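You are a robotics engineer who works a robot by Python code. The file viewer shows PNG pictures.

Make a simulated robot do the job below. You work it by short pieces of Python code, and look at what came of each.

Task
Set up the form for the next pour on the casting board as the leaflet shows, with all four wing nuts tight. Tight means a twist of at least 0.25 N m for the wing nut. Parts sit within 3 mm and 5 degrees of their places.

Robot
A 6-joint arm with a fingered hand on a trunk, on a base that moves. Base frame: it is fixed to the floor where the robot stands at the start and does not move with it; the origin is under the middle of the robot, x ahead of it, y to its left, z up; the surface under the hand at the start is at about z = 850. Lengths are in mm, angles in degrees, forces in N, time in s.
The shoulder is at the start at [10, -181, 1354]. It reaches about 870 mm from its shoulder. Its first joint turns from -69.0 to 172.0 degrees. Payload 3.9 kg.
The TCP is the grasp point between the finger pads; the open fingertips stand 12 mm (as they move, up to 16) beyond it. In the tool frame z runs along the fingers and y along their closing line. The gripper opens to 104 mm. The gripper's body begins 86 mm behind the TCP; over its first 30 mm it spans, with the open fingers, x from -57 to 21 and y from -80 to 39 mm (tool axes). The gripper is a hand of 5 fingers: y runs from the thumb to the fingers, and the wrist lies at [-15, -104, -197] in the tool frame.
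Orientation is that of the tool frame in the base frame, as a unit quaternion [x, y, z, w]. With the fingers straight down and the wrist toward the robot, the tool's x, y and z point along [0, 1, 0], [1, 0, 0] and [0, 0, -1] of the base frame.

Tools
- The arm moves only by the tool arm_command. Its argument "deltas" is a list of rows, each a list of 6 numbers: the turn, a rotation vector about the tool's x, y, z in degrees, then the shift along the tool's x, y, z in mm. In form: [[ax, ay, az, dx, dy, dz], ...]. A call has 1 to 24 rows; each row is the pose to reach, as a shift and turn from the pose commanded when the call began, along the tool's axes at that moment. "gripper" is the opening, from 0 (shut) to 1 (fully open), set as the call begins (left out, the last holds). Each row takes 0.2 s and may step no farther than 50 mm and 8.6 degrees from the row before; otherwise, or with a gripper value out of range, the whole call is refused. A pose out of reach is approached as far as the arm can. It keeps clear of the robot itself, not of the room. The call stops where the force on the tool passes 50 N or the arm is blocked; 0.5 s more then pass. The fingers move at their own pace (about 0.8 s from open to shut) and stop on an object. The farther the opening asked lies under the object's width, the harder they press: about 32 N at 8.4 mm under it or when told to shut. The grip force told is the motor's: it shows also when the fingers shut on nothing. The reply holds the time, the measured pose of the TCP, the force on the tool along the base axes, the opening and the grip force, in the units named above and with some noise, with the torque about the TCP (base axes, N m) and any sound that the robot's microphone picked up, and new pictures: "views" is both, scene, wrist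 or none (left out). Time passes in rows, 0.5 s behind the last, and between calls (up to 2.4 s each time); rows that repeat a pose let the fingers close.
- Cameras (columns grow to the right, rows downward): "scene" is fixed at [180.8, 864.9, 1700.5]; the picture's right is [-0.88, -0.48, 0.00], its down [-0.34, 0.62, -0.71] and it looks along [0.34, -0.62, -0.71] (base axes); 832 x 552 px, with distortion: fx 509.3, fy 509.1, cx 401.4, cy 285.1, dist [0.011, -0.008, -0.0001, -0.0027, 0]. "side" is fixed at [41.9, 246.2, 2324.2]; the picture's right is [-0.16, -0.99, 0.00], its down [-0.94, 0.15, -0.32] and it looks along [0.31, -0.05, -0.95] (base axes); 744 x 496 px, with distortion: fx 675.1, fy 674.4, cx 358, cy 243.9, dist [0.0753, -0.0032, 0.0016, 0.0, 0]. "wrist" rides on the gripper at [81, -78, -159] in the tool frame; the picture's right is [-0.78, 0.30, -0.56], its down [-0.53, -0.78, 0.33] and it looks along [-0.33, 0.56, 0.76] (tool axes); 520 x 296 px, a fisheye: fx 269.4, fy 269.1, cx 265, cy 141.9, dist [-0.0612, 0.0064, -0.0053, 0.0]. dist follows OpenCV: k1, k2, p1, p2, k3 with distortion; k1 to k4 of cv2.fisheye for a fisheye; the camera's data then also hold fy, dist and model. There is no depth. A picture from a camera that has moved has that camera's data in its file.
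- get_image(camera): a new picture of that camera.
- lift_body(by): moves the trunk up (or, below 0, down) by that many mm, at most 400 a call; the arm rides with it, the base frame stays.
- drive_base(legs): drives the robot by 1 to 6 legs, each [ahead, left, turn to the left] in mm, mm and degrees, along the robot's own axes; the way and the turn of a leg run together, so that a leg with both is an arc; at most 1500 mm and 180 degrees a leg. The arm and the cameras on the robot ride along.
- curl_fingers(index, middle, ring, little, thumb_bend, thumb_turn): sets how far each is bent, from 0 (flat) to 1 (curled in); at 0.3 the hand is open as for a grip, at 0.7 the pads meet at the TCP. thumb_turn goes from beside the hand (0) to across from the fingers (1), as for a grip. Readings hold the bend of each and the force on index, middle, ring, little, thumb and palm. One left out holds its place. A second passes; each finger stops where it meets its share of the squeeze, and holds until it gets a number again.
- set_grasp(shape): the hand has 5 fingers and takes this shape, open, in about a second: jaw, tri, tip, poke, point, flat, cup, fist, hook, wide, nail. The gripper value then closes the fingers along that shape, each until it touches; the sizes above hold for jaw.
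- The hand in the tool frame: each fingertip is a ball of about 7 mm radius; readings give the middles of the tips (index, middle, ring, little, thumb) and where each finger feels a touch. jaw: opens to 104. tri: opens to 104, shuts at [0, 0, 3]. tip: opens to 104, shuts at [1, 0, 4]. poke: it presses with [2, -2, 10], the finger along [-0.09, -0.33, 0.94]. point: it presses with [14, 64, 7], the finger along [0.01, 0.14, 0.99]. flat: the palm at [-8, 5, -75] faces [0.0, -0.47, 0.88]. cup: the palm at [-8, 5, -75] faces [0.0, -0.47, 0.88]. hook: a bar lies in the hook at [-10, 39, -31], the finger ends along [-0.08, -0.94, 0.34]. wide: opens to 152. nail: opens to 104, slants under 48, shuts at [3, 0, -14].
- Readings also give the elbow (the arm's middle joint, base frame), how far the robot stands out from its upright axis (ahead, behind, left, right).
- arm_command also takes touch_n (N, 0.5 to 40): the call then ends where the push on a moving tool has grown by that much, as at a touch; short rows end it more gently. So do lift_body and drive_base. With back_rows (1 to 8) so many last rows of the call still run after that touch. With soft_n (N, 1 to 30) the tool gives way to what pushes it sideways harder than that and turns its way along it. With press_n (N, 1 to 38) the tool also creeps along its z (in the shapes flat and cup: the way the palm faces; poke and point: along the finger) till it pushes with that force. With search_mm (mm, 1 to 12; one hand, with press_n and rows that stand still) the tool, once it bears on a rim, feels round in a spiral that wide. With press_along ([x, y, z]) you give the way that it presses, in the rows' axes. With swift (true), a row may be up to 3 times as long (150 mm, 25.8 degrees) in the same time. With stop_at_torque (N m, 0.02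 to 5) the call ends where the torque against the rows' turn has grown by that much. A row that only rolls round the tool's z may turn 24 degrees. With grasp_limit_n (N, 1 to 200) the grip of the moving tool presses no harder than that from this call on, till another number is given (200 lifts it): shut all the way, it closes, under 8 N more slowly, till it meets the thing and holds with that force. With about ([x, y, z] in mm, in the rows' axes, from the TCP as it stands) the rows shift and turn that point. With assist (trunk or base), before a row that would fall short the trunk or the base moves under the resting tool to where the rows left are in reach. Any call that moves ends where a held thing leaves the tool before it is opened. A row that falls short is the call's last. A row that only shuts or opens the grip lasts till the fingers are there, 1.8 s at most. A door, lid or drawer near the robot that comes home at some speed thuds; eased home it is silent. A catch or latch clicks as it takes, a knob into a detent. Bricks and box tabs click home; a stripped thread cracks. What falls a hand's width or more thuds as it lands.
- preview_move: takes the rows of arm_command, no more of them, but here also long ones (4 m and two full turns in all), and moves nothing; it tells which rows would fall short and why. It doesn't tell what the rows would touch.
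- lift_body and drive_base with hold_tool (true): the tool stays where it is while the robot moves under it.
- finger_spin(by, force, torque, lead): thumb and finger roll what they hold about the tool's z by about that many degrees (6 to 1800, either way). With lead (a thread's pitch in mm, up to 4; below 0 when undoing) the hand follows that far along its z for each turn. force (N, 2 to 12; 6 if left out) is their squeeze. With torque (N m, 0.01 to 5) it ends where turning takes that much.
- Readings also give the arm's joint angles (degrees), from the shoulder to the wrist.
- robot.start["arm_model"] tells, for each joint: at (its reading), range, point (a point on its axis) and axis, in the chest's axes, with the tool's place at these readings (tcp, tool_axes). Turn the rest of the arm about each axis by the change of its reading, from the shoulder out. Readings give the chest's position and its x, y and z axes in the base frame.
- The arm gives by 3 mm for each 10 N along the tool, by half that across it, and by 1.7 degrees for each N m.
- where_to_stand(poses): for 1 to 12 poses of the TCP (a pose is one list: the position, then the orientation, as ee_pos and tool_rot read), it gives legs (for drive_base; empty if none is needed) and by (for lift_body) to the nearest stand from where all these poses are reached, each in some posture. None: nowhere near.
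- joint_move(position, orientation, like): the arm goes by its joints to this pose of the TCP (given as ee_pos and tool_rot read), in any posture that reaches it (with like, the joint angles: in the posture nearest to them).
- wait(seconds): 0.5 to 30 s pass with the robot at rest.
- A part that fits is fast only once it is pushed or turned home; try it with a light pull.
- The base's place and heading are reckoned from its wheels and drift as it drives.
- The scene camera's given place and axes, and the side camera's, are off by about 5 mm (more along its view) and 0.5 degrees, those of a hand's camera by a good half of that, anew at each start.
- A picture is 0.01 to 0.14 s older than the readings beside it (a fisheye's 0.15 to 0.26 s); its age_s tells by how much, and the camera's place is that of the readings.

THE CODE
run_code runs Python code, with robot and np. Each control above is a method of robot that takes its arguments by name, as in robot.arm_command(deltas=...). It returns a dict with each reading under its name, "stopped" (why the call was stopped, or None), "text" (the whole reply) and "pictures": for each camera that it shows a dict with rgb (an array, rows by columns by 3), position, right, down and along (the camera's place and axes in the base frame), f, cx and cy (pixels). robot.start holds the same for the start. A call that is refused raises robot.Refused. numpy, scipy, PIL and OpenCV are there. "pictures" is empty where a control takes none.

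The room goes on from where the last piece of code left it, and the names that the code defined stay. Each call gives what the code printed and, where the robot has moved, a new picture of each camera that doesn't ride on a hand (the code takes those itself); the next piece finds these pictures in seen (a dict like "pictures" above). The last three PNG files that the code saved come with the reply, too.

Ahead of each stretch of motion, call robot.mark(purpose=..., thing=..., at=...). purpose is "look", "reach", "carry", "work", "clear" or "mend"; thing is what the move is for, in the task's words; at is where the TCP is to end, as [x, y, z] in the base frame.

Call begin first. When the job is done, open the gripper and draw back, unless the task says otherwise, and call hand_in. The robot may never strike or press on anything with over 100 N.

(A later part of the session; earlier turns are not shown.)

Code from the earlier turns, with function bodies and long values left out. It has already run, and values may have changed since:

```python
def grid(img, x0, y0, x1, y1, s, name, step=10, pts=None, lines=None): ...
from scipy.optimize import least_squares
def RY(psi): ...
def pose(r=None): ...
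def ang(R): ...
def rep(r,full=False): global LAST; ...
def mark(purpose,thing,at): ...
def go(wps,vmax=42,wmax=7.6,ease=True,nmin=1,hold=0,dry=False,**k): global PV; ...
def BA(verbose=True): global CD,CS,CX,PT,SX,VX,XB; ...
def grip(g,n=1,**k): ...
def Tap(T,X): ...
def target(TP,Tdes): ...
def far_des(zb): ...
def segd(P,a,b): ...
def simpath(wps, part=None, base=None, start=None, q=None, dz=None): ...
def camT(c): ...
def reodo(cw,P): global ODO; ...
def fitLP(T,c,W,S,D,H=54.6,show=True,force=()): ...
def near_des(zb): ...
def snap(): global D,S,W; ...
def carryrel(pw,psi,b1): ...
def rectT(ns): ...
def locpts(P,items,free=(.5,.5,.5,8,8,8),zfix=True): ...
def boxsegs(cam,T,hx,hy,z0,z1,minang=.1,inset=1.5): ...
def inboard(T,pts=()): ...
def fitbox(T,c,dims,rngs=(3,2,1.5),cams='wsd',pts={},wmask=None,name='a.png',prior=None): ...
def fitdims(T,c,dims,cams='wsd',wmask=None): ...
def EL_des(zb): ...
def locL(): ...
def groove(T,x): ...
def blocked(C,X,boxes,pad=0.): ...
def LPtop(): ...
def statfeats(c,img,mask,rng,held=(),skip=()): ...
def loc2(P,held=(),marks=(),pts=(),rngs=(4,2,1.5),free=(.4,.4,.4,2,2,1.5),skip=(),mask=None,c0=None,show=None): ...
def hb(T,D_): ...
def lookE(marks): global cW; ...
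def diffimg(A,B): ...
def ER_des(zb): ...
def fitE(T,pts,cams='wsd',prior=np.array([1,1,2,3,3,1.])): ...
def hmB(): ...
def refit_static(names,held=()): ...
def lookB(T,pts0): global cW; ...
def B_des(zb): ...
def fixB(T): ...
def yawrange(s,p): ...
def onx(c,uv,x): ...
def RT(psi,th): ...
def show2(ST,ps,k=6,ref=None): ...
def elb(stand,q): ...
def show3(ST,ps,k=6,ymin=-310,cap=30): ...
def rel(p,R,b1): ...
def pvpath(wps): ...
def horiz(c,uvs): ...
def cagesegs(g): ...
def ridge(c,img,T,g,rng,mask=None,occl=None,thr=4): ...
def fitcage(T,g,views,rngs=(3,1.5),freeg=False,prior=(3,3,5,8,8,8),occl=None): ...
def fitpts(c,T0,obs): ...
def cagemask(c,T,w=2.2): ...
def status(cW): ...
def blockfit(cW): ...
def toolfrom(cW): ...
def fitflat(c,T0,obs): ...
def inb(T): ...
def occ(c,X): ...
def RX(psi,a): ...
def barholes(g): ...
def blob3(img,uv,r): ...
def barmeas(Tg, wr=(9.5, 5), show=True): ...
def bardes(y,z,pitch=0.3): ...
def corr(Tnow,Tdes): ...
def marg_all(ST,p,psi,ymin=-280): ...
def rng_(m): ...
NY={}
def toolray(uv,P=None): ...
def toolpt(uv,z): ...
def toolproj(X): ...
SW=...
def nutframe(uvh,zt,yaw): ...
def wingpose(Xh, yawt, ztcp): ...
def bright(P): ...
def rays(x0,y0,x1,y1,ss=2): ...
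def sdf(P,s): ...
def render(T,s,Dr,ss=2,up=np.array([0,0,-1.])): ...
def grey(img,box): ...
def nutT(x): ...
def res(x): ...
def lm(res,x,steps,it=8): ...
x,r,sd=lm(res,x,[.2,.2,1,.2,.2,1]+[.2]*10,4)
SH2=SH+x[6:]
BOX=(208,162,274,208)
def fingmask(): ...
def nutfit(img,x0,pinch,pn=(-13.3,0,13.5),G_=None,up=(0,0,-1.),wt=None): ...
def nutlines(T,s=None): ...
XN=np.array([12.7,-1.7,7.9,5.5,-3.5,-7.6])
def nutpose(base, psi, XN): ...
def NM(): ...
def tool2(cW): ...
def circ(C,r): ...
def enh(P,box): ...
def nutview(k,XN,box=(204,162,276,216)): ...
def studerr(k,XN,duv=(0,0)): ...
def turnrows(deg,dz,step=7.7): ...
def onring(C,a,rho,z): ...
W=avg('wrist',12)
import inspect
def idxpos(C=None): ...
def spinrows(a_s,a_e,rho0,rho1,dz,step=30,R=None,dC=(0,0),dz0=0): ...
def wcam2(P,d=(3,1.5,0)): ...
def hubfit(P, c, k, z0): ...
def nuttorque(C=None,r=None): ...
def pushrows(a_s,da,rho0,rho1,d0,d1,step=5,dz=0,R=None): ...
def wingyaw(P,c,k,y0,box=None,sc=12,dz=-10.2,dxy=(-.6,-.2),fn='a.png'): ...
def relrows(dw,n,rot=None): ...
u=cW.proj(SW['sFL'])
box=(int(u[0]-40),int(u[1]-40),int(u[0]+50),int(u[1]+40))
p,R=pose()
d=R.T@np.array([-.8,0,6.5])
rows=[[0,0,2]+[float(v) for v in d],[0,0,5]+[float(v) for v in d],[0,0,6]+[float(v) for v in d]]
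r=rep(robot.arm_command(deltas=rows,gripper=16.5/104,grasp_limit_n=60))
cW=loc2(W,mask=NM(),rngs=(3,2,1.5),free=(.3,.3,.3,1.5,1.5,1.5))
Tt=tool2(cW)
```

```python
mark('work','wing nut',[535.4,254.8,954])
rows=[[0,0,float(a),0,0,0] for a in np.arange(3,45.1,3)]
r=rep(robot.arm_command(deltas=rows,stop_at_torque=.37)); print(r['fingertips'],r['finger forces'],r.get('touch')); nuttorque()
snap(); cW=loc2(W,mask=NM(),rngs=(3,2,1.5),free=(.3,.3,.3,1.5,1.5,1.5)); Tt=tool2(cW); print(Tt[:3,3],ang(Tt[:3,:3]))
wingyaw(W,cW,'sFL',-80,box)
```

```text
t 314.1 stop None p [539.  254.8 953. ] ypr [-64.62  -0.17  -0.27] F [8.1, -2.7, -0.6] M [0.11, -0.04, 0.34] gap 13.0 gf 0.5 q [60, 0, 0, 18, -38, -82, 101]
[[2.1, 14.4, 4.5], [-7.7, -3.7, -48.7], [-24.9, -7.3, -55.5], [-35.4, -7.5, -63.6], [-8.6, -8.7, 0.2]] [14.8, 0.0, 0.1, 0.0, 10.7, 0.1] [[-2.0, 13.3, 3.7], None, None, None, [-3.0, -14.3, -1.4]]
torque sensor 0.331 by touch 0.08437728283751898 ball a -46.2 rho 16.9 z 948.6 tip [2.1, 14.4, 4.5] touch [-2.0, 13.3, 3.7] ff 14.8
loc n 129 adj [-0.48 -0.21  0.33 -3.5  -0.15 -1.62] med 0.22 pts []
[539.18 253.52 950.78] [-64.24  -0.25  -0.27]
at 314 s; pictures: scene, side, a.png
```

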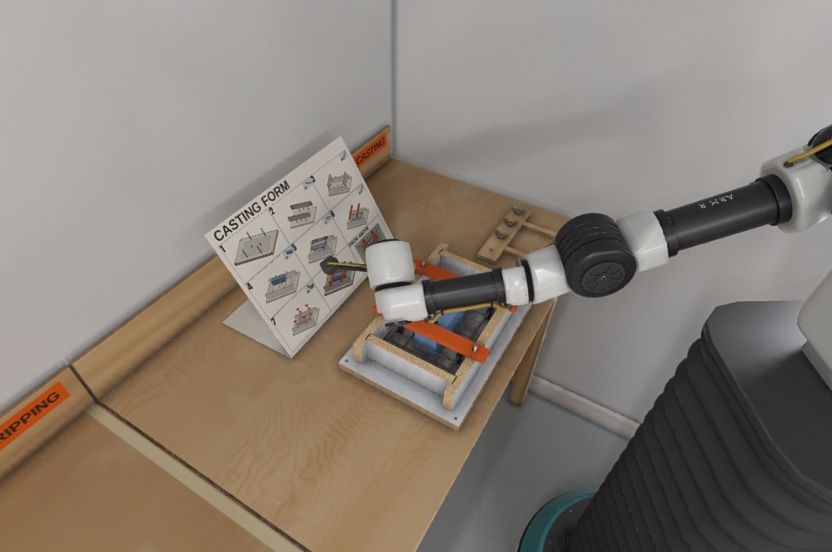

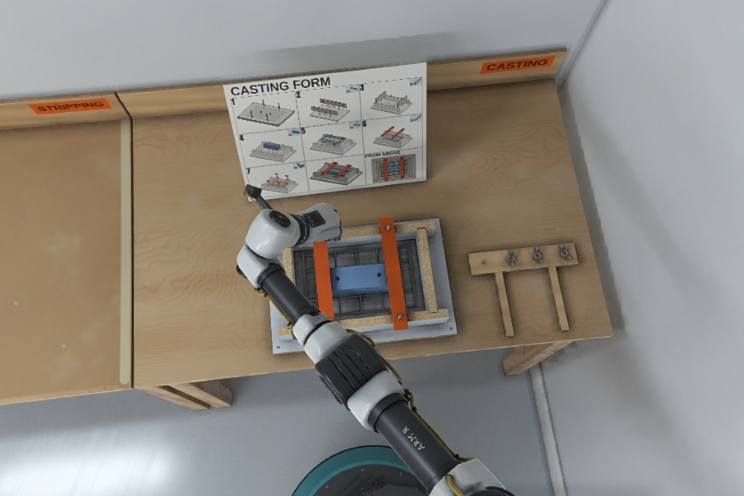

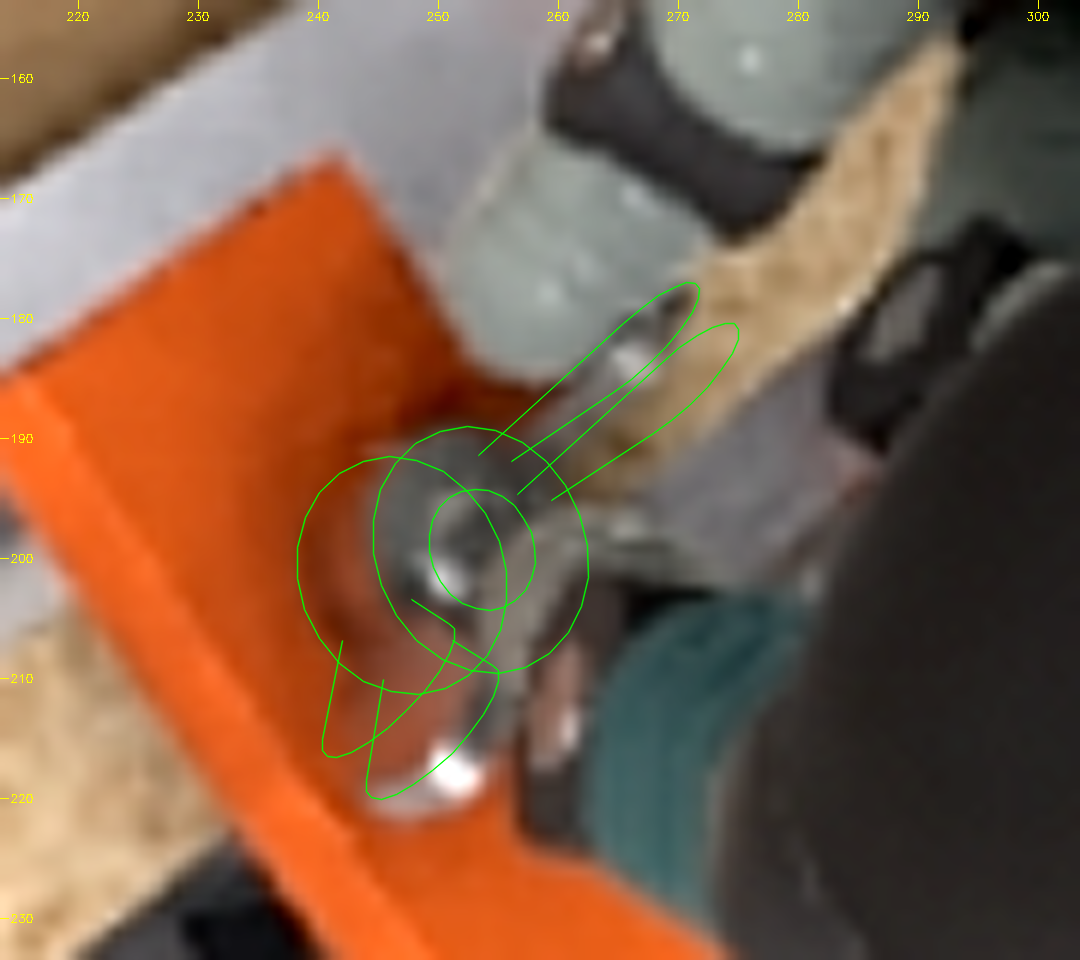

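```python
print(PT,NY,SW)
def hoverpick(n,z=900):
    R=RY(NY[n]-90); q=np.array([PT[n][0],PT[n][1],0])-R@[13.3,-1,0]; q[2]=z; return q,R
q,R=hoverpick('n2'); print(q)
p,_=pose()
wps=[((535.4,254.8,956),RY(-46)),((533,252,984),RY(-42)),((500,110,995),RY(-52)),((450,-70,980),RY(-82)),((q[0],q[1]+8,925),RY(-96)),(q,R)]
simpath(wps); go(wps,dry=True)
```

```text
{'Ba': array([544.33, 456.97, 900.45]), 'Bb': array([539.1 , 407.25, 900.47]), 'Bc': array([369.99, 423.59, 900.46]), 'Bd': array([375.51, 472.81, 900.46]), 'Bf': array([502.05, 435.84, 900.45]), 'Bn': array([412.34, 444.65, 900.43]), 'E1a': array([770.47, 500.36, 900.71]), 'E1b': array([769.18, 481.71, 900.72]), 'E1c': array([581.87, 494.06, 900.73]), 'E1d': array([582.66, 511.93, 900.73]), 'E2a': array([532.2 , 505.67, 900.72]), 'E2b': array([532.05, 488.23, 900.72]), 'E2c': array([344.05, 492.44, 900.72]), 'E2d': array([344.79, 510.01, 900.73]), 'L1f': array([710.82, 628.08, 900.72]), 'L1n': array([560.92, 633.36, 900.71]), 'L2f': array([712.68, 549.92, 900.76]), 'L2n': array([563.  , 558.61, 900.72]), 'b1L': array([629.89, 260.37, 858.61]), 'b1R': array([623.52,  61.27, 858.62]), 'b2L': array([524.99, -75.03, 858.66]), 'b2R': array([ 499.22, -272.43,  858.63]), 'bdFL': array([577.43, 379.2 , 865.73]), 'bdFR': array([556.12, -21.03, 865.74]), 'bdNL': array([307.81, 392.87, 865.74]), 'bdNR': array([286.66,  -7.15, 865.74]), 'cFR': array([ 832.18, -252.71,  873.59]), 'cNL': array([ 599.34, -108.54,  873.58]), 'cNR': array([ 598.24, -249.66,  873.57]), 'n1': array([ 436.83, -100.19,  867.84]), 'n2': array([ 433.68, -160.37,  867.84]), 'n3': array([ 430.67, -220.39,  867.84]), 'n4': array([ 427.63, -280.32,  867.84]), 'pL': array([434.75, 230.5 , 884.83]), 'pR': array([429.42, 140.73, 884.82]), 'rFL': array([529.38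, 320.51, 865.74]), 'rFR': array([514.29,  41.33, 865.74]), 'rNL': array([350.09, 329.89, 865.75]), 'sFL': array([536.15, 255.19, 940.84]), 'sFLb': array([536.18, 255.17, 865.76]), 'sFR': array([527.93, 105.21, 940.84]), 'sFRb': array([527.93, 105.2 , 865.74]), 'sNL': array([336.69, 265.68, 940.86]), 'sNLb': array([336.68, 265.68, 865.74]), 'sNR': array([328.82, 115.82, 940.85]), 'sNRb': array([328.81, 115.83, 865.73]), 'scFL': array([565.27, 367.1 , 865.74]), 'scFR': array([545.17,  -9.01, 865.73]), 'scNL': array([319.33, 380.04, 865.71]), 'scNR': array([299.03,   3.67, 865.75]), 'Bf2': array([562.16, 413.9 , 900.63]), 'Bn2': array([472.4 , 420.34, 900.42])} {'n1': np.float64(-21.46282303528191), 'n2': np.float64(-7.769803794632584), 'n3': np.float64(3.5238385789886797), 'n4': np.float64(17.139587647279722)} {'sFL': array([536.05, 255.15, 942.23]), 'sNL': array([336.72, 265.65, 942.23]), 'sFR': array([527.97, 105.17, 942.23]), 'sNR': array([328.86, 115.86, 942.23])}
[ 420.37 -159.57  900.  ]
[537. 255. 955.] -55 True [51, 1, 0, 34, -36, -83, 88] m 24 elbow [ 176.  228. 1168.] part-link -1
[535. 255. 956.] -46 True [46, 2, 0, 44, -35, -81, 77] m 25 elbow [ 162.  217. 1144.] part-link -1
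[534. 253. 970.] -44 True [45, 2, 0, 49, -34, -83, 74] m 25 elbow [ 159.  214. 1139.] part-link -1
[533. 252. 984.] -42 True [44, 2, 0, 53, -33, -85, 70] m 25 elbow [ 158.  212. 1136.] part-link -1
[516. 181. 990.] -47 True [37, 8, 0, 67, -28, -92, 69] m 23 elbow [ 148.  164. 1108.] part-link -1
[500. 110. 995.] -52 True [31, 16, 0, 77, -22, -97, 70] m 18 elbow [ 141.  108. 1093.] part-link -1
[475.  20. 988.] -67 True [24, 27, 0, 81, -13, -104, 83] m 11 elbow [ 134.   39. 1092.] part-link -1
[450. -70. 980.] -82 True [16, 38, 0, 82, 0, -108, 98] m 7 elbow [ 124.  -32. 1111.] part-link -1
[ 435. -111.  952.] -89 True [12, 42, 0, 79, 6, -106, 105] m 9 elbow [ 113.  -58. 1117.] part-link -1
[ 420. -152.  925.] -96 True [9, 45, 0, 74, 10, -102, 112] m 13 elbow [ 106.  -75. 1124.] part-link -1
[ 420. -156.  912.] -97 True [9, 44, 0, 71, 9, -100, 112] m 15 elbow [ 107.  -69. 1120.] part-link -1
[ 420. -160.  900.] -98 True [10, 43, 0, 68, 8, -98, 112] m 17 elbow [ 109.  -63. 1117.] part-link -1
16 every row is in reach
fingertips at the last pose, as now bent (base frame): [[422.0, -171.0, 897.0], [415.0, -151.0, 950.0], [398.0, -146.0, 957.0], [387.0, -144.0, 964.0], [415.0, -148.0, 901.0]]
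at 314 s; pictures: scene, side
```

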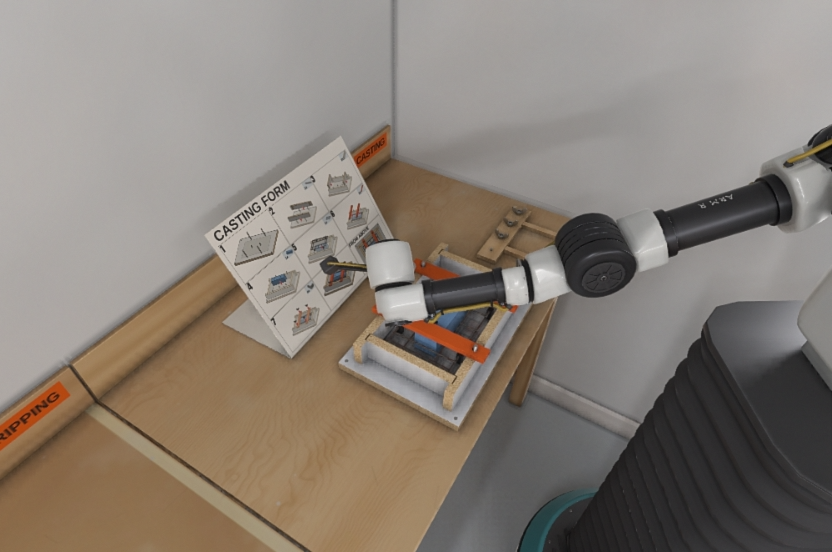

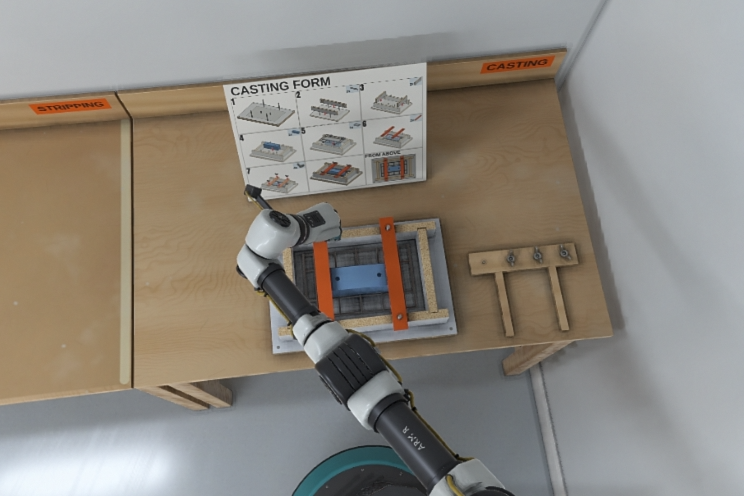

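```python
mark('clear','wing nut',[535.4,254.8,984])
rows=[[0,0,-10,0,0,0],[0,0,-22,0,0,0],[0,0,-30,0,0,-4],[0,0,-31,0,0,-16],[0,0,-30,0,0,-29]]
r=rep(robot.arm_command(deltas=rows,gripper=22/104))
snap(); cW=loc2(W,mask=NM(),rngs=(3,2,1.5),free=(.3,.3,.3,1.5,1.5,1.5)); Tt=tool2(cW); print(Tt[:3,3],ang(Tt[:3,:3])); wingyaw(W,cW,'sFL',-72,fn='b.png')
assert r['stopped'] is None and pose()[0][2]>978
mark('reach','wing nut',[q[0],q[1],878])
go([((500,110,992),RY(-50)),((450,-70,975),RY(-82)),((q[0]+1,q[1]+6,925),RY(-96)),(q,R)],hold=1)
snap(); grid(enh(W,(190,150,300,240)),190,150,300,240,11,'a.png')
```

```text
t 316.9 stop None p [535.  254.3 982.1] ypr [-34.94  -0.36  -0.06] F [1.4, 0.2, -0.8] M [-0.03, 0.02, 0.0] gap 21.3 gf 0.1 q [43, 2, 0, 55, -32, -82, 64]
loc n 174 adj [-0.21 -0.03  0.02 -1.72  1.23 -1.85] med 0.52 pts []
[534.45 254.53 979.25] [-34.75  -0.29  -0.01]
t 320.2 stop None p [ 418.  -160.1  898.7] ypr [-97.86   0.21  -0.25] F [0.5, 0.2, -0.8] M [-0.01, -0.04, 0.01] gap 20.7 gf 0.1 q [10, 42, 0, 69, 7, -99, 113]
at 320 s; pictures: scene, side, b.png, a.png
```

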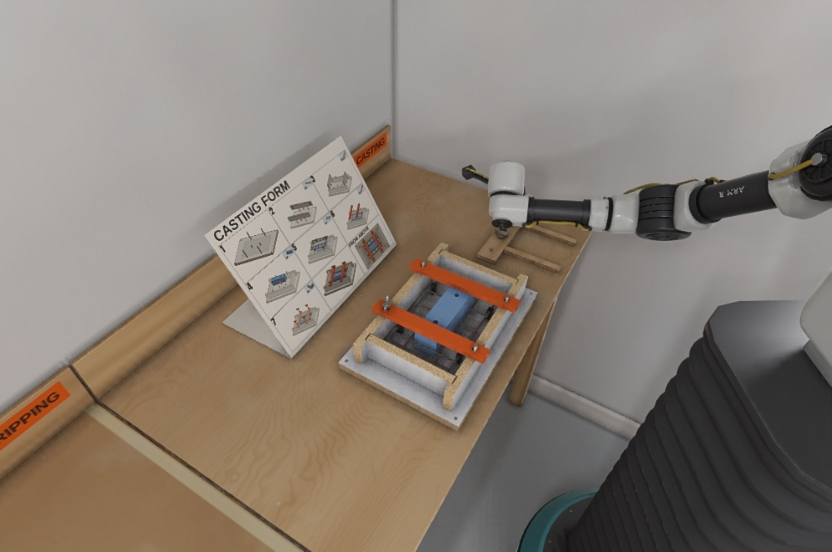

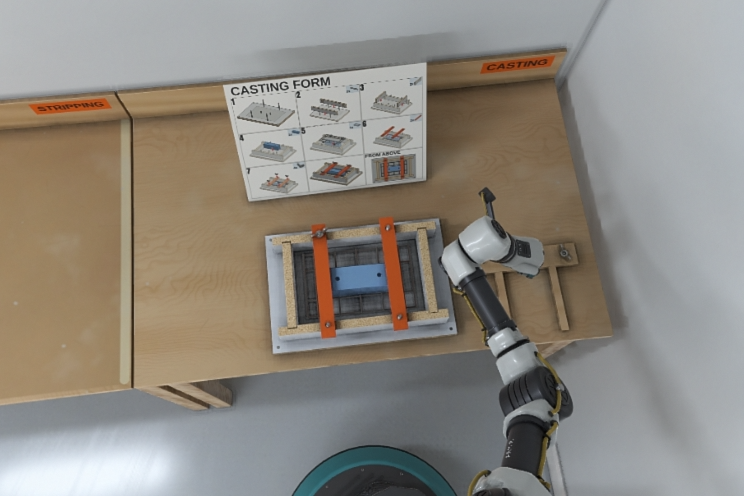

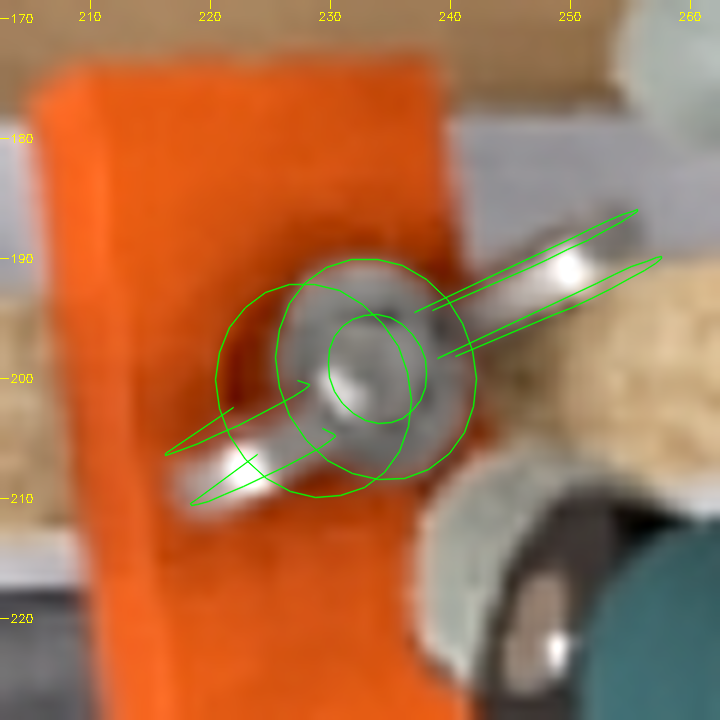

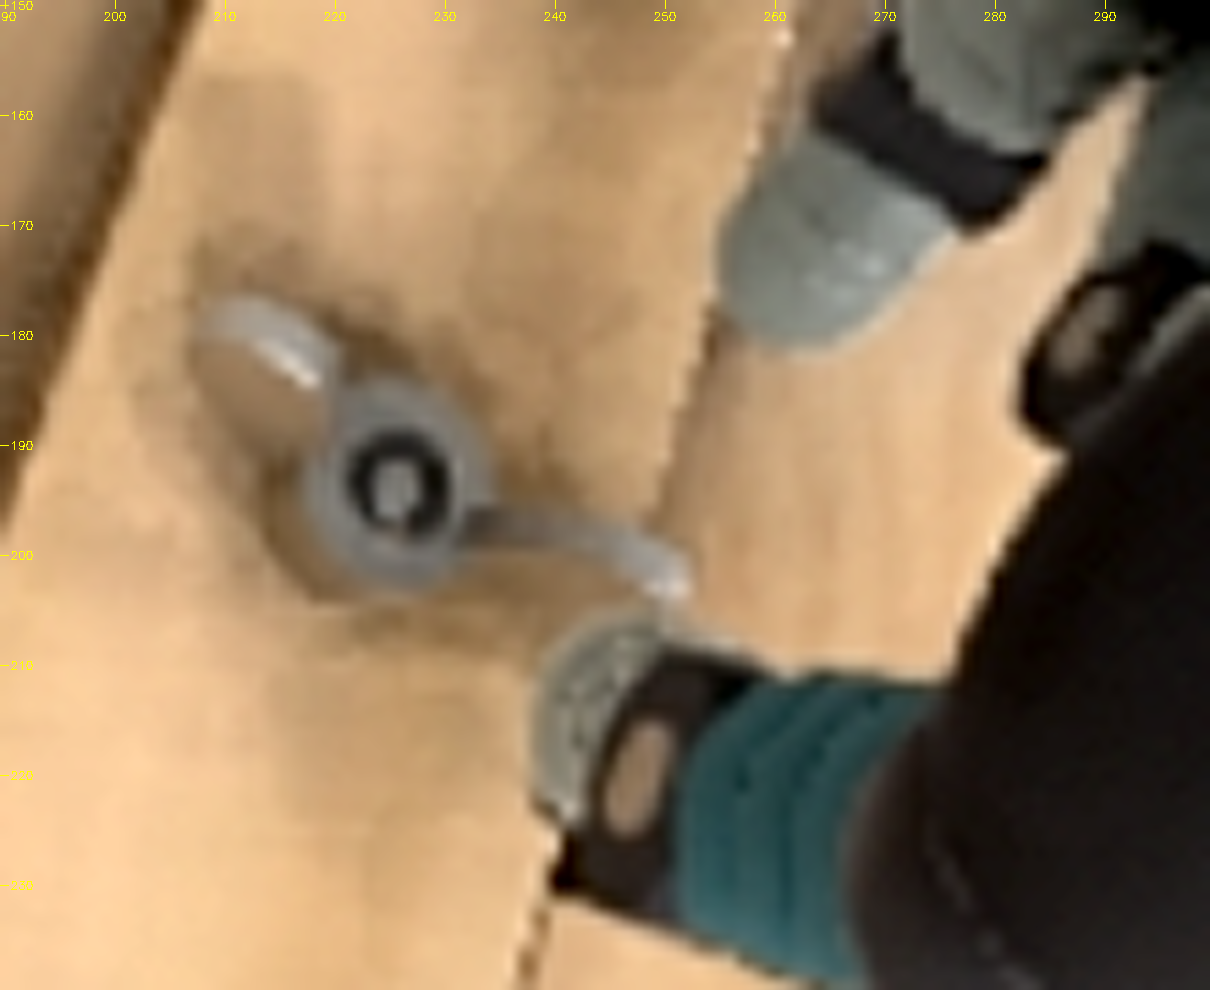

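```python
def racknut(uv,yawt,fn='a.png'):
    p,R=pose(); Xh=toolpt(uv,p[2]-871.3); T=nutT([*Xh,0,0,yawt]); box=(int(uv[0]-26),int(uv[1]-24),int(uv[0]+34),int(uv[1]+22))
    grid(enh(W,box),*box,20,fn,lines=[toolproj(l) for l in nutlines(T)]); print('Xh',Xh,'world',p+R@Xh); return Xh
Xh=racknut((225.8,193.5),0)
print(wingpose(Xh,0,878)[0])
```

```text
Xh [13.38 -2.64 27.4 ] world [ 431.74 -159.24  871.36]
[ 418.43 -158.41  878.  ]
at 320 s; pictures: a.png
```

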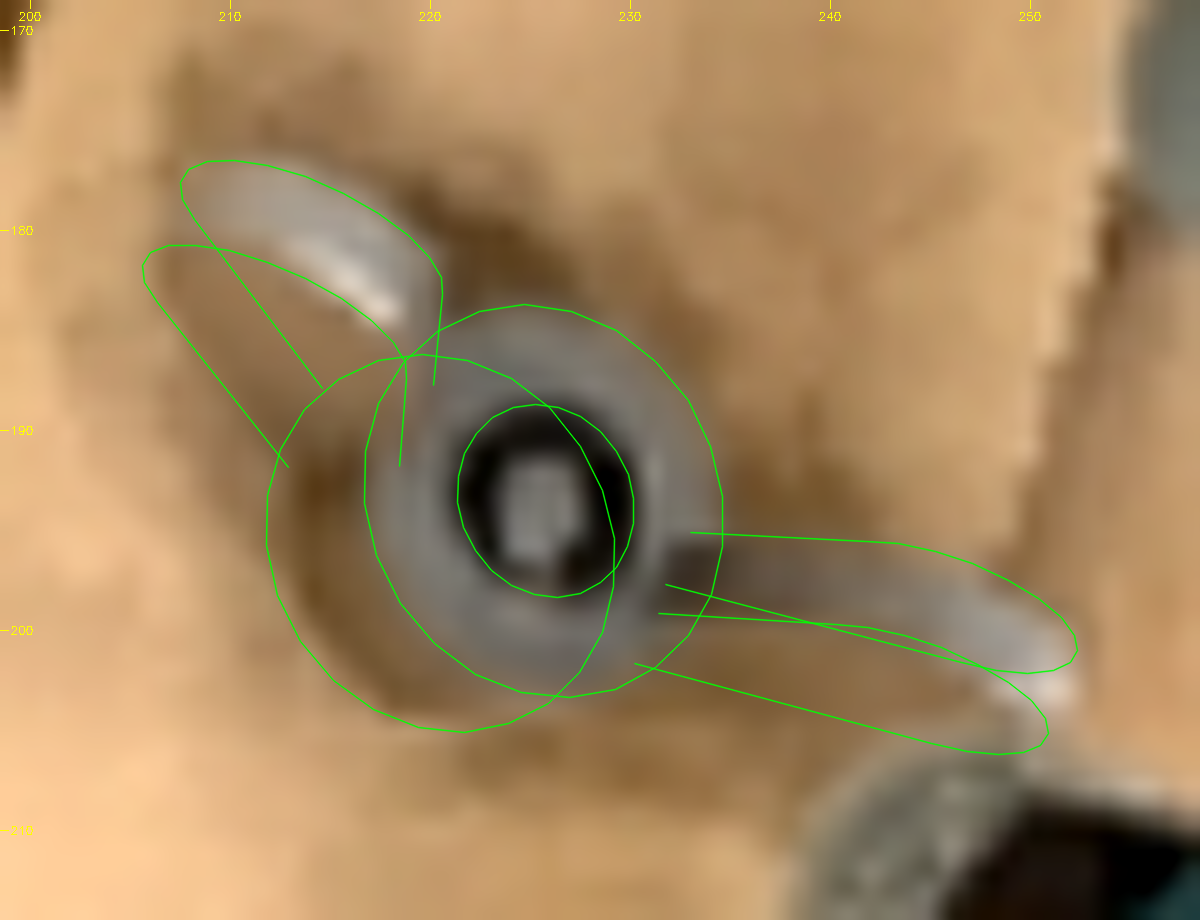

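```python
q,Rn=wingpose(Xh,0,878); p,_=pose()
go([((q[0],q[1],890),Rn),(q,Rn)],vmax=8,hold=1)
snap(); print('expected bore',toolproj([13.3,-1,pose()[0][2]-871.3])); uv=toolproj([13.3,-1,pose()[0][2]-871.3]); 
grid(enh(W,(205,160,275,215)),205,160,275,215,17,'a.png',lines=[toolproj(l) for l in nutlines(nutT([13.3,-1,6.7,0,0,0]))])
```

```text
t 321.3 stop None p [ 417.5 -156.8  878.6] ypr [-97.74  -0.09   0.35] F [0.4, -0.3, -0.3] M [-0.02, -0.03, 0.02] gap 20.7 gf 0.1 q [12, 39, 0, 64, 4, -96, 112]
expected bore [238.42 186.88]
at 321 s; pictures: scene, side, a.png
```

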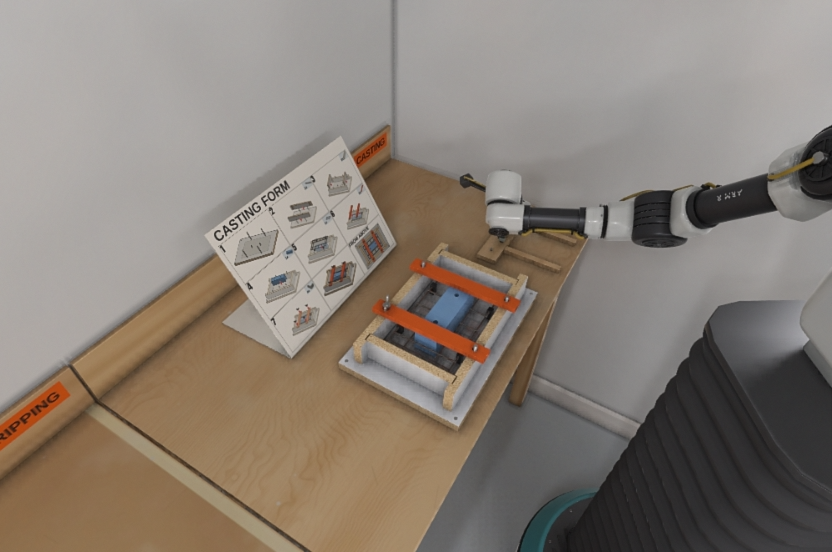

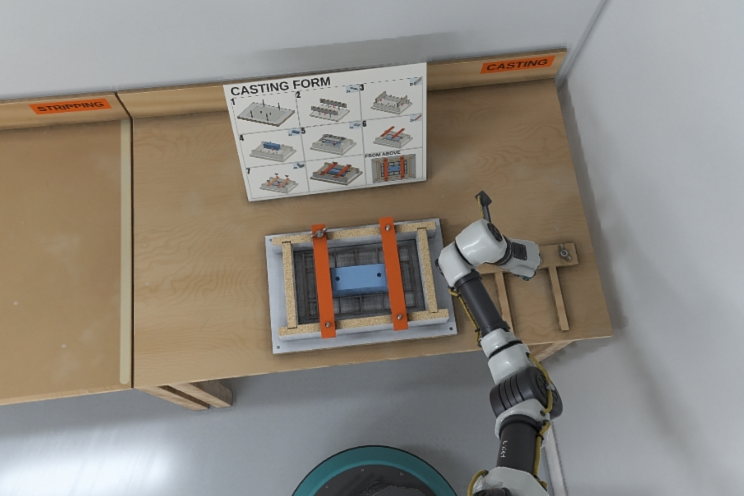

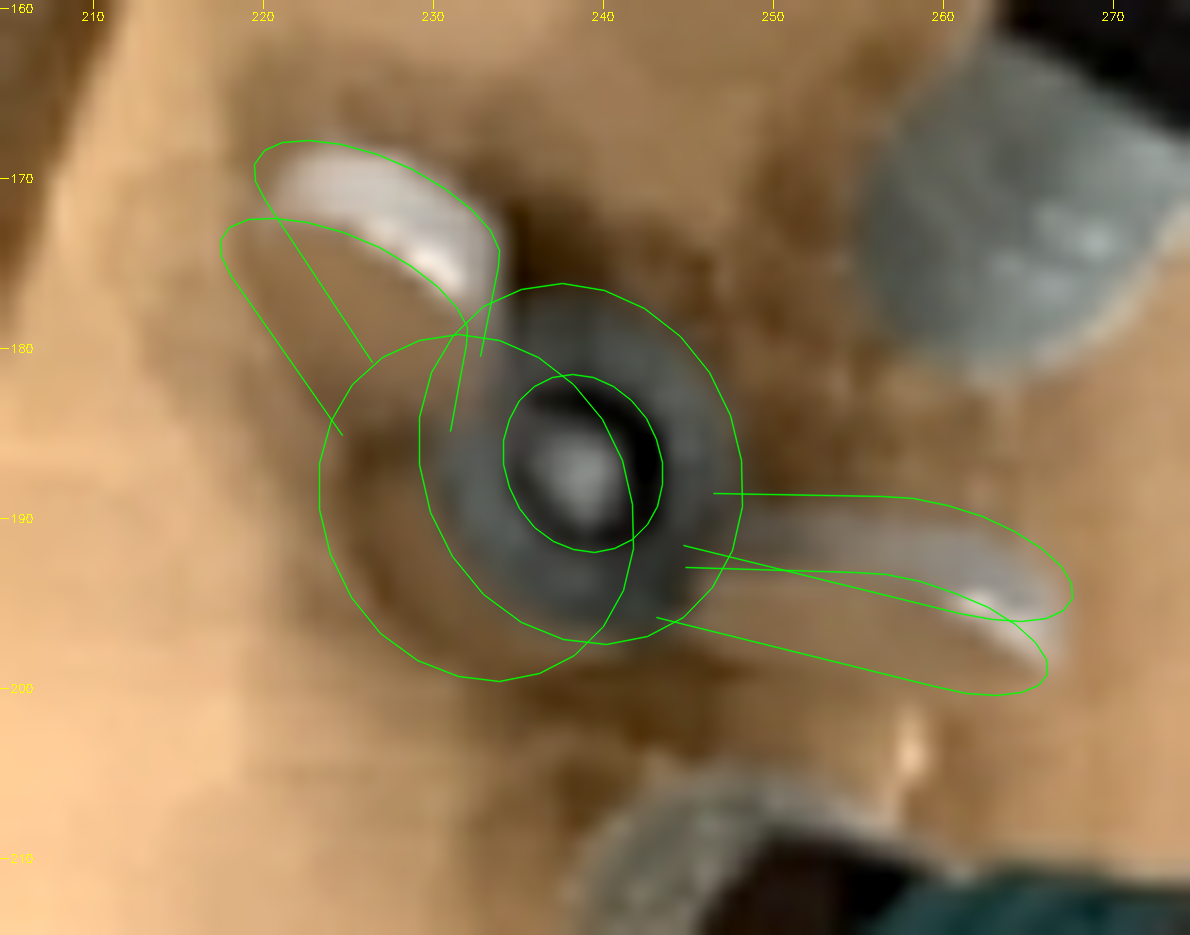

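```python
r=grip(0,4,grasp_limit_n=14); print(r.get('touch'))
ff=r['finger forces']
if min(ff[0],ff[4])>8:
    mark('carry','wing nut',SW['sNL']+[0,0,20])
    r=rep(robot.arm_command(deltas=[[0,0,0,0,0,-z] for z in (4,11,20,30)])); print(r['fingertips'],r['finger forces'],r.get('touch'))
snap(); grid(enh(W,(205,160,275,215)),205,160,275,215,17,'a.png',lines=[toolproj(l) for l in nutlines(nutT(XN))]); print(XN,BOX)
```

```text
t 323.3 stop None p [ 418.4 -158.3  877.9] ypr [-97.74  -0.09   0.35] F [-0.3, -1.2, -0.4] M [0.02, 0.0, 0.0] gap 0.3 gf 13.4 q [12, 39, 0, 64, 4, -96, 112]
[[0.9, 6.3, 4.2], [-7.7, -3.0, -55.2], [-25.1, -5.7, -63.4], [-36.4, -7.5, -68.1], [-0.2, -7.4, 2.0]] [13.8, 0.1, 0.0, 0.0, 12.9, 0.0]
[[1.0, 1.9, 4.3], None, None, None, [-0.1, -1.8, 3.8]]
t 324.6 stop None p [ 419.8 -157.5  909.8] ypr [-97.74  -0.09   0.35] F [0.2, 0.9, 0.1] M [0.04, 0.01, 0.01] gap 0.3 gf 13.2 q [11, 42, 0, 70, 7, -101, 112]
[[0.9, 6.3, 4.2], [-8.3, -2.4, -58.1], [-25.4, -4.2, -64.8], [-36.7, -5.1, -70.7], [-1.0, -7.2, 2.0]] [13.5, 0.0, 0.1, 0.0, 13.4, 0.1] [[0.8, 1.6, 3.8], None, None, None, [-0.6, -2.0, 2.5]]
[13.8  -1.42  7.9   5.5  -3.5  -7.6 ] (208, 162, 274, 208)
at 325 s; pictures: scene, side, a.png
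```

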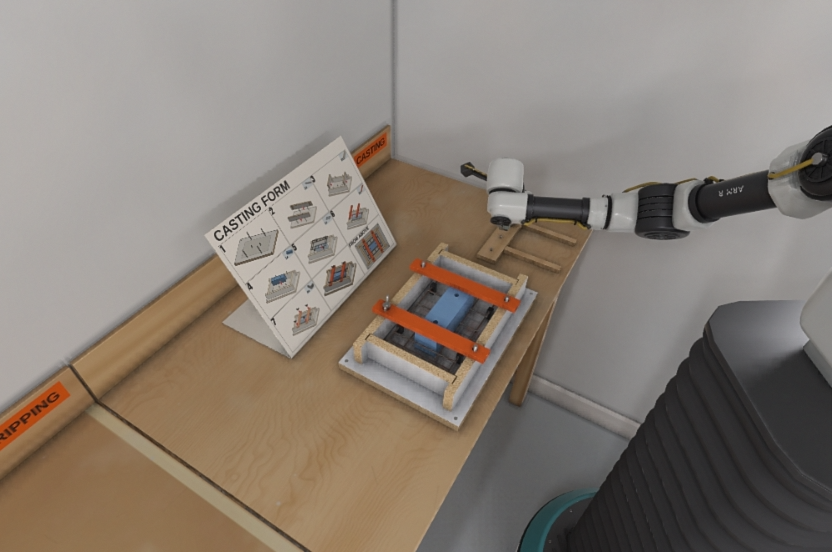

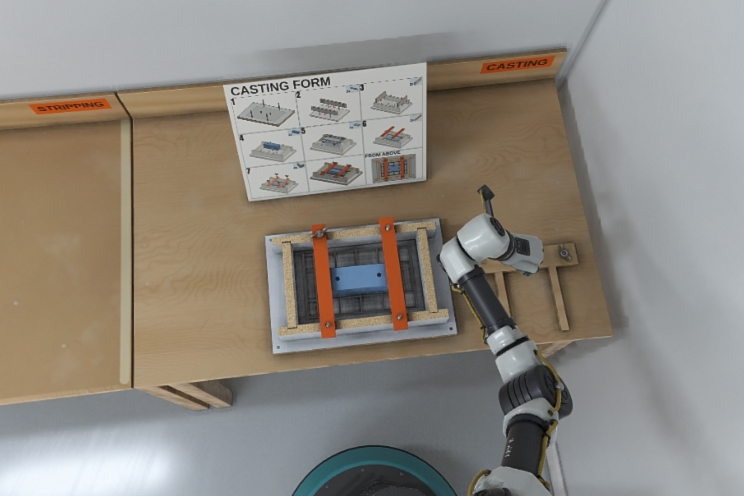

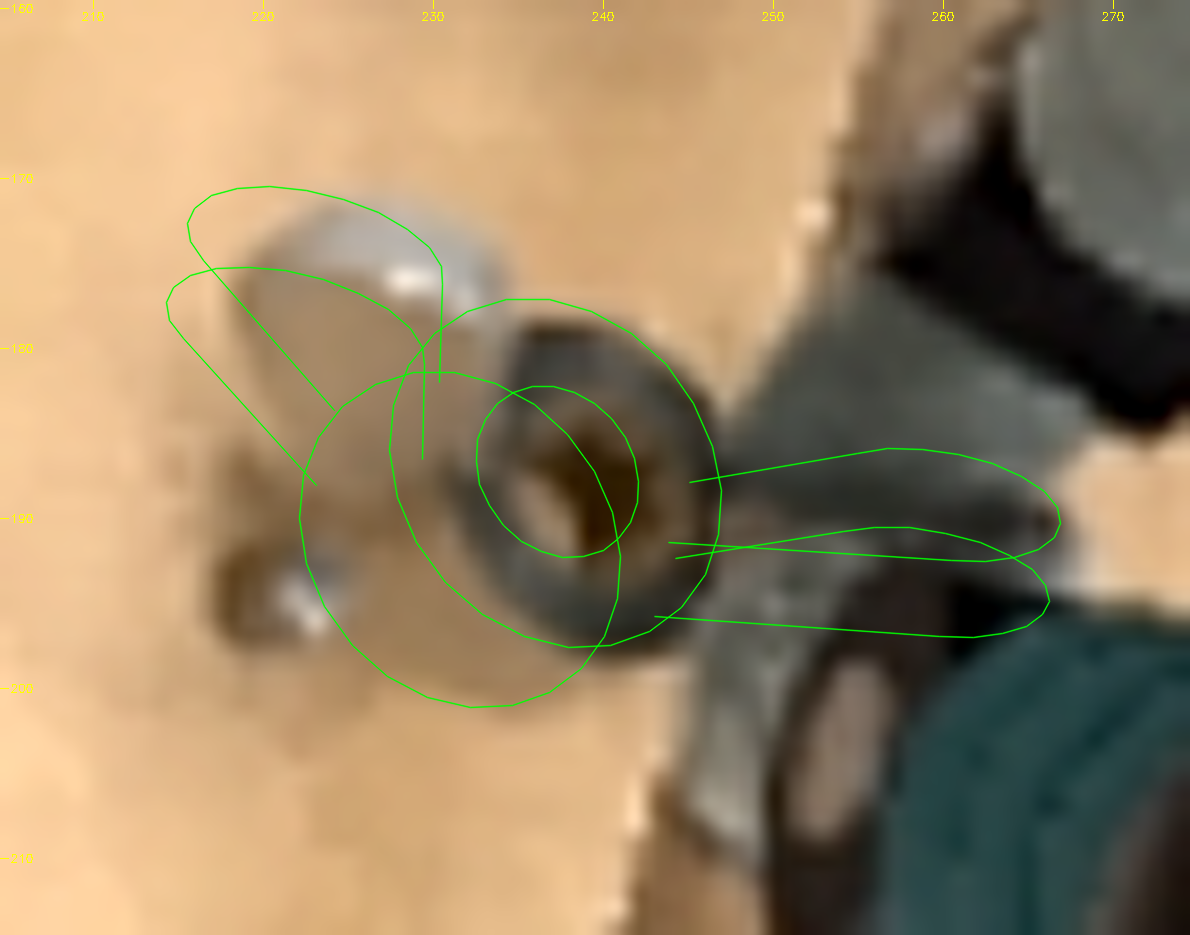

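```python
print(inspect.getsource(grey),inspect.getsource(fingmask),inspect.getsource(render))
XN1=XN.copy(); Wn2=W
x=nutfit(W['rgb'],np.array([13,-1.4,10,8,-12,-5.]),(0.1,-0.2,3.2))
grid(enh(W,(205,160,275,215)),205,160,275,215,17,'a.png',lines=[toolproj(l) for l in nutlines(nutT(x))])
```

```text
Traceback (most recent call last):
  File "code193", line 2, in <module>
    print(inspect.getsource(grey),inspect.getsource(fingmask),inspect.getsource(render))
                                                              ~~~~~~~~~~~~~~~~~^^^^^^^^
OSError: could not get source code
at 325 s; pictures: none, as the robot has not moved
```

```python
XN1=XN.copy(); Wn2=W
x=nutfit(W['rgb'],np.array([13,-1.4,10,8,-12,-5.]),(0.1,-0.2,3.2))
grid(enh(W,(205,160,275,215)),205,160,275,215,17,'a.png',lines=[toolproj(l) for l in nutlines(nutT(x))])
```

```text
hubtop [10.9 -0.5  9.3] roll,pitch,yaw [ 6.4  1.5 -6.4] sd [0.2 0.2 0.3 0.5 0.6 0.3] pinch in nut [-10.6   1.6  16.3] base [11.  -1.7 19.3] cost 305.7
at 325 s; pictures: n.png, a.png
```

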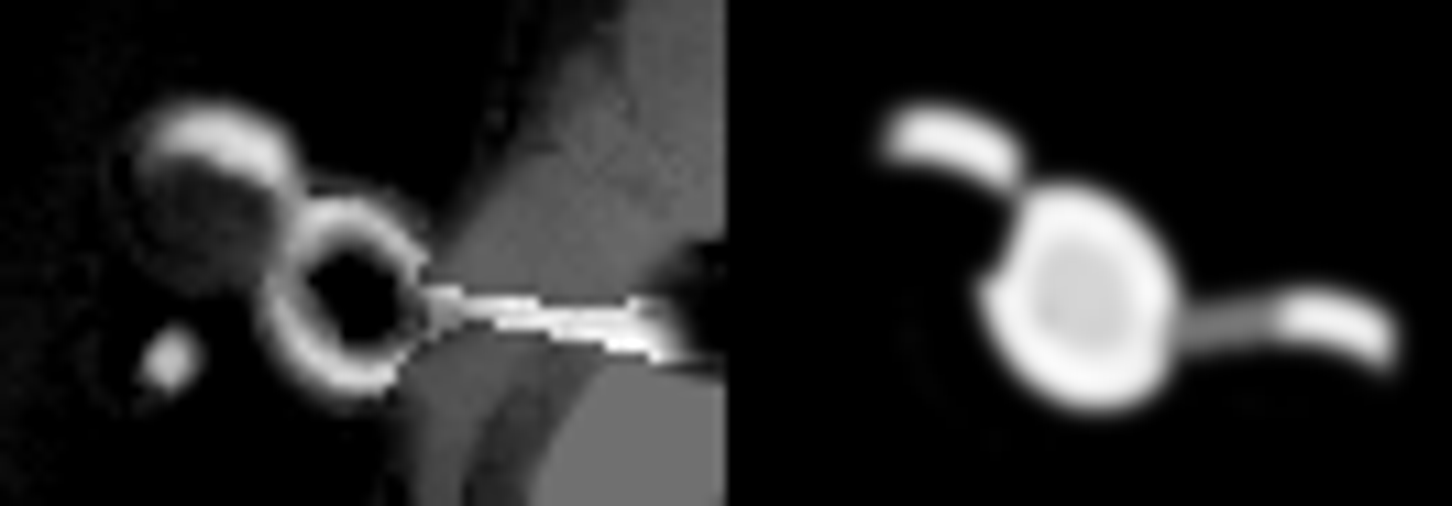

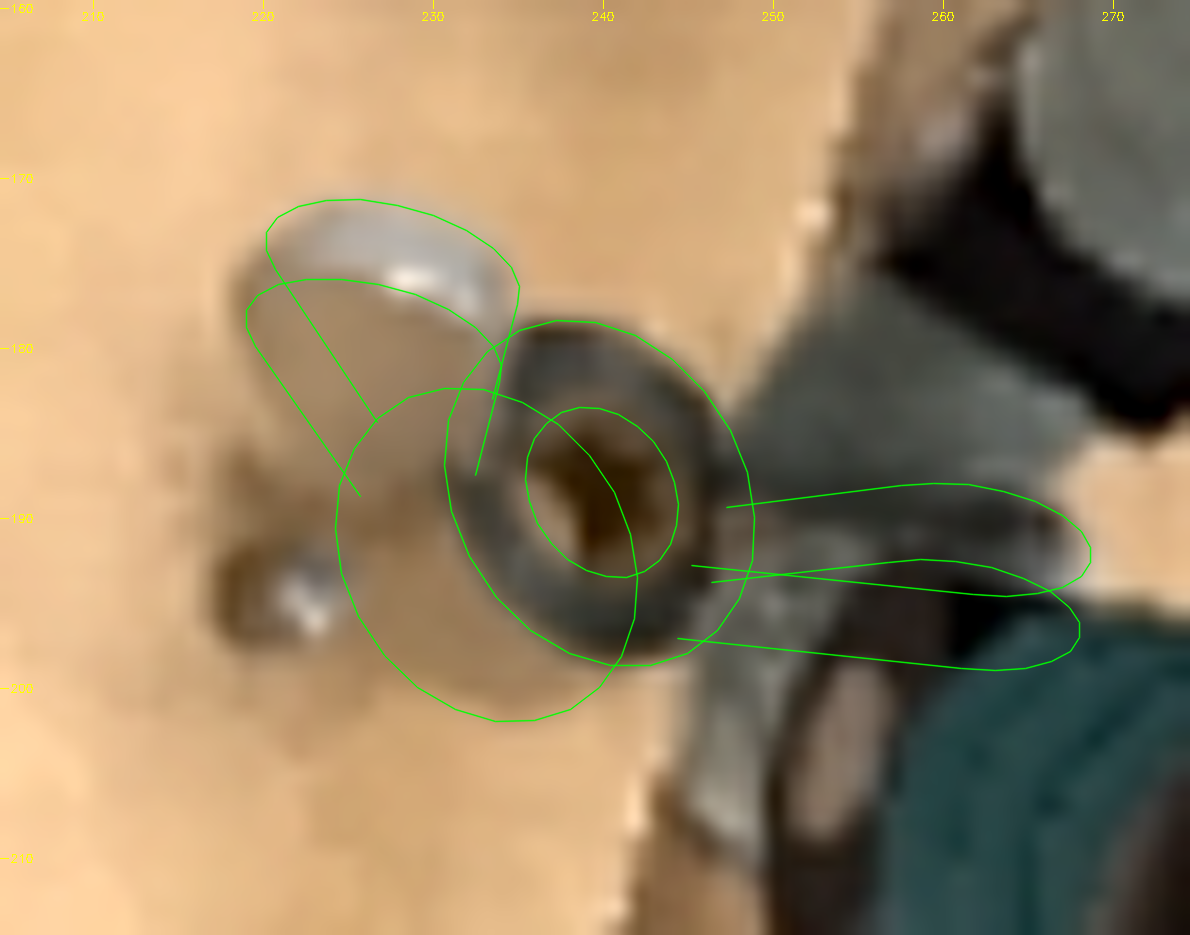

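```python
def nutdense(T):
    R_,h,rc,zc,ro,r0,z0,ro0,t,rb=SH2; th=np.linspace(0,2*np.pi,181)
    ring=lambda r,z:toolproj(Tap(T,np.c_[r*np.cos(th),r*np.sin(th),np.full(len(th),z)]))
    a=np.radians(np.linspace(160,-52,80)); lobe=np.c_[rc+ro*np.cos(a),zc+ro*np.sin(a)]
    pr=np.vstack([np.linspace((6.3,10),lobe[0],30),lobe,np.linspace(lobe[-1],(8.6,3.6),50)])
    w=lambda k,y:toolproj(Tap(T,np.c_[k*pr[:,0],np.full(len(pr),y),pr[:,1]]))
    return dict(top=ring(R_,10),bore=ring(4,10),base=ring(R_,0),wf=w(1,-t),wn=w(1,t),pf=w(-1,-t),pn=w(-1,t))
print(SH2)
def polyd(P,q):
    A=P[:-1];B=P[1:];d=B-A; t=np.clip(((q-A)*d).sum(1)/((d*d).sum(1)+1e-12),0,1); C=A+t[:,None]*d; i=np.argmin(((C-q)**2).sum(1)); e=q-C[i]
    return np.linalg.norm(e)*np.sign(d[i,0]*e[1]-d[i,1]*e[0])
def ptfit(pts,x0,pinch,nrm,pn=(-13.3,0,13.5),sp=(.8,.3,.8),sn=3):
    nrm=np.array(nrm)/np.linalg.norm(nrm)
    def f(x):
        T=nutT(x); Dn=nutdense(T); r=[polyd(Dn[k],np.array(q))/.35 for k,v in pts.items() for q in v]
        q=Tap(np.linalg.inv(T),np.array(pinch))-pn; n=T[:3,:3].T@nrm
        return np.r_[r,q/np.array(sp),np.degrees(n[[0,2]])/sn]
    s=least_squares(f,x0,loss='soft_l1'); sd=np.sqrt(np.diag(np.linalg.inv(s.jac.T@s.jac))); T=nutT(s.x)
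    print(s.x.round(1),'sd',sd.round(1),'pinch',Tap(np.linalg.inv(T),np.array(pinch)).round(1),'base',T[:3,3].round(1),'res',s.fun.round(1)); return s.x
Dn=nutdense(nutT(XN1)); print(Dn['wf'][60],Dn['wn'][60])
def big(box=(212,165,256,207),sc=27,fn='b.png',x=None):
    f=W['rgb'].astype(float); grid(enh(W,box),*box,sc,fn,step=2,lines=[] if x is None else [toolproj(l) for l in nutlines(nutT(x))])
big()
```

```text
[ 8.14 10.   15.35 16.53  5.53  7.16  5.34  2.2   1.92  4.  ]
[224.8  171.22] [223.64 175.98]
at 325 s; pictures: b.png
```

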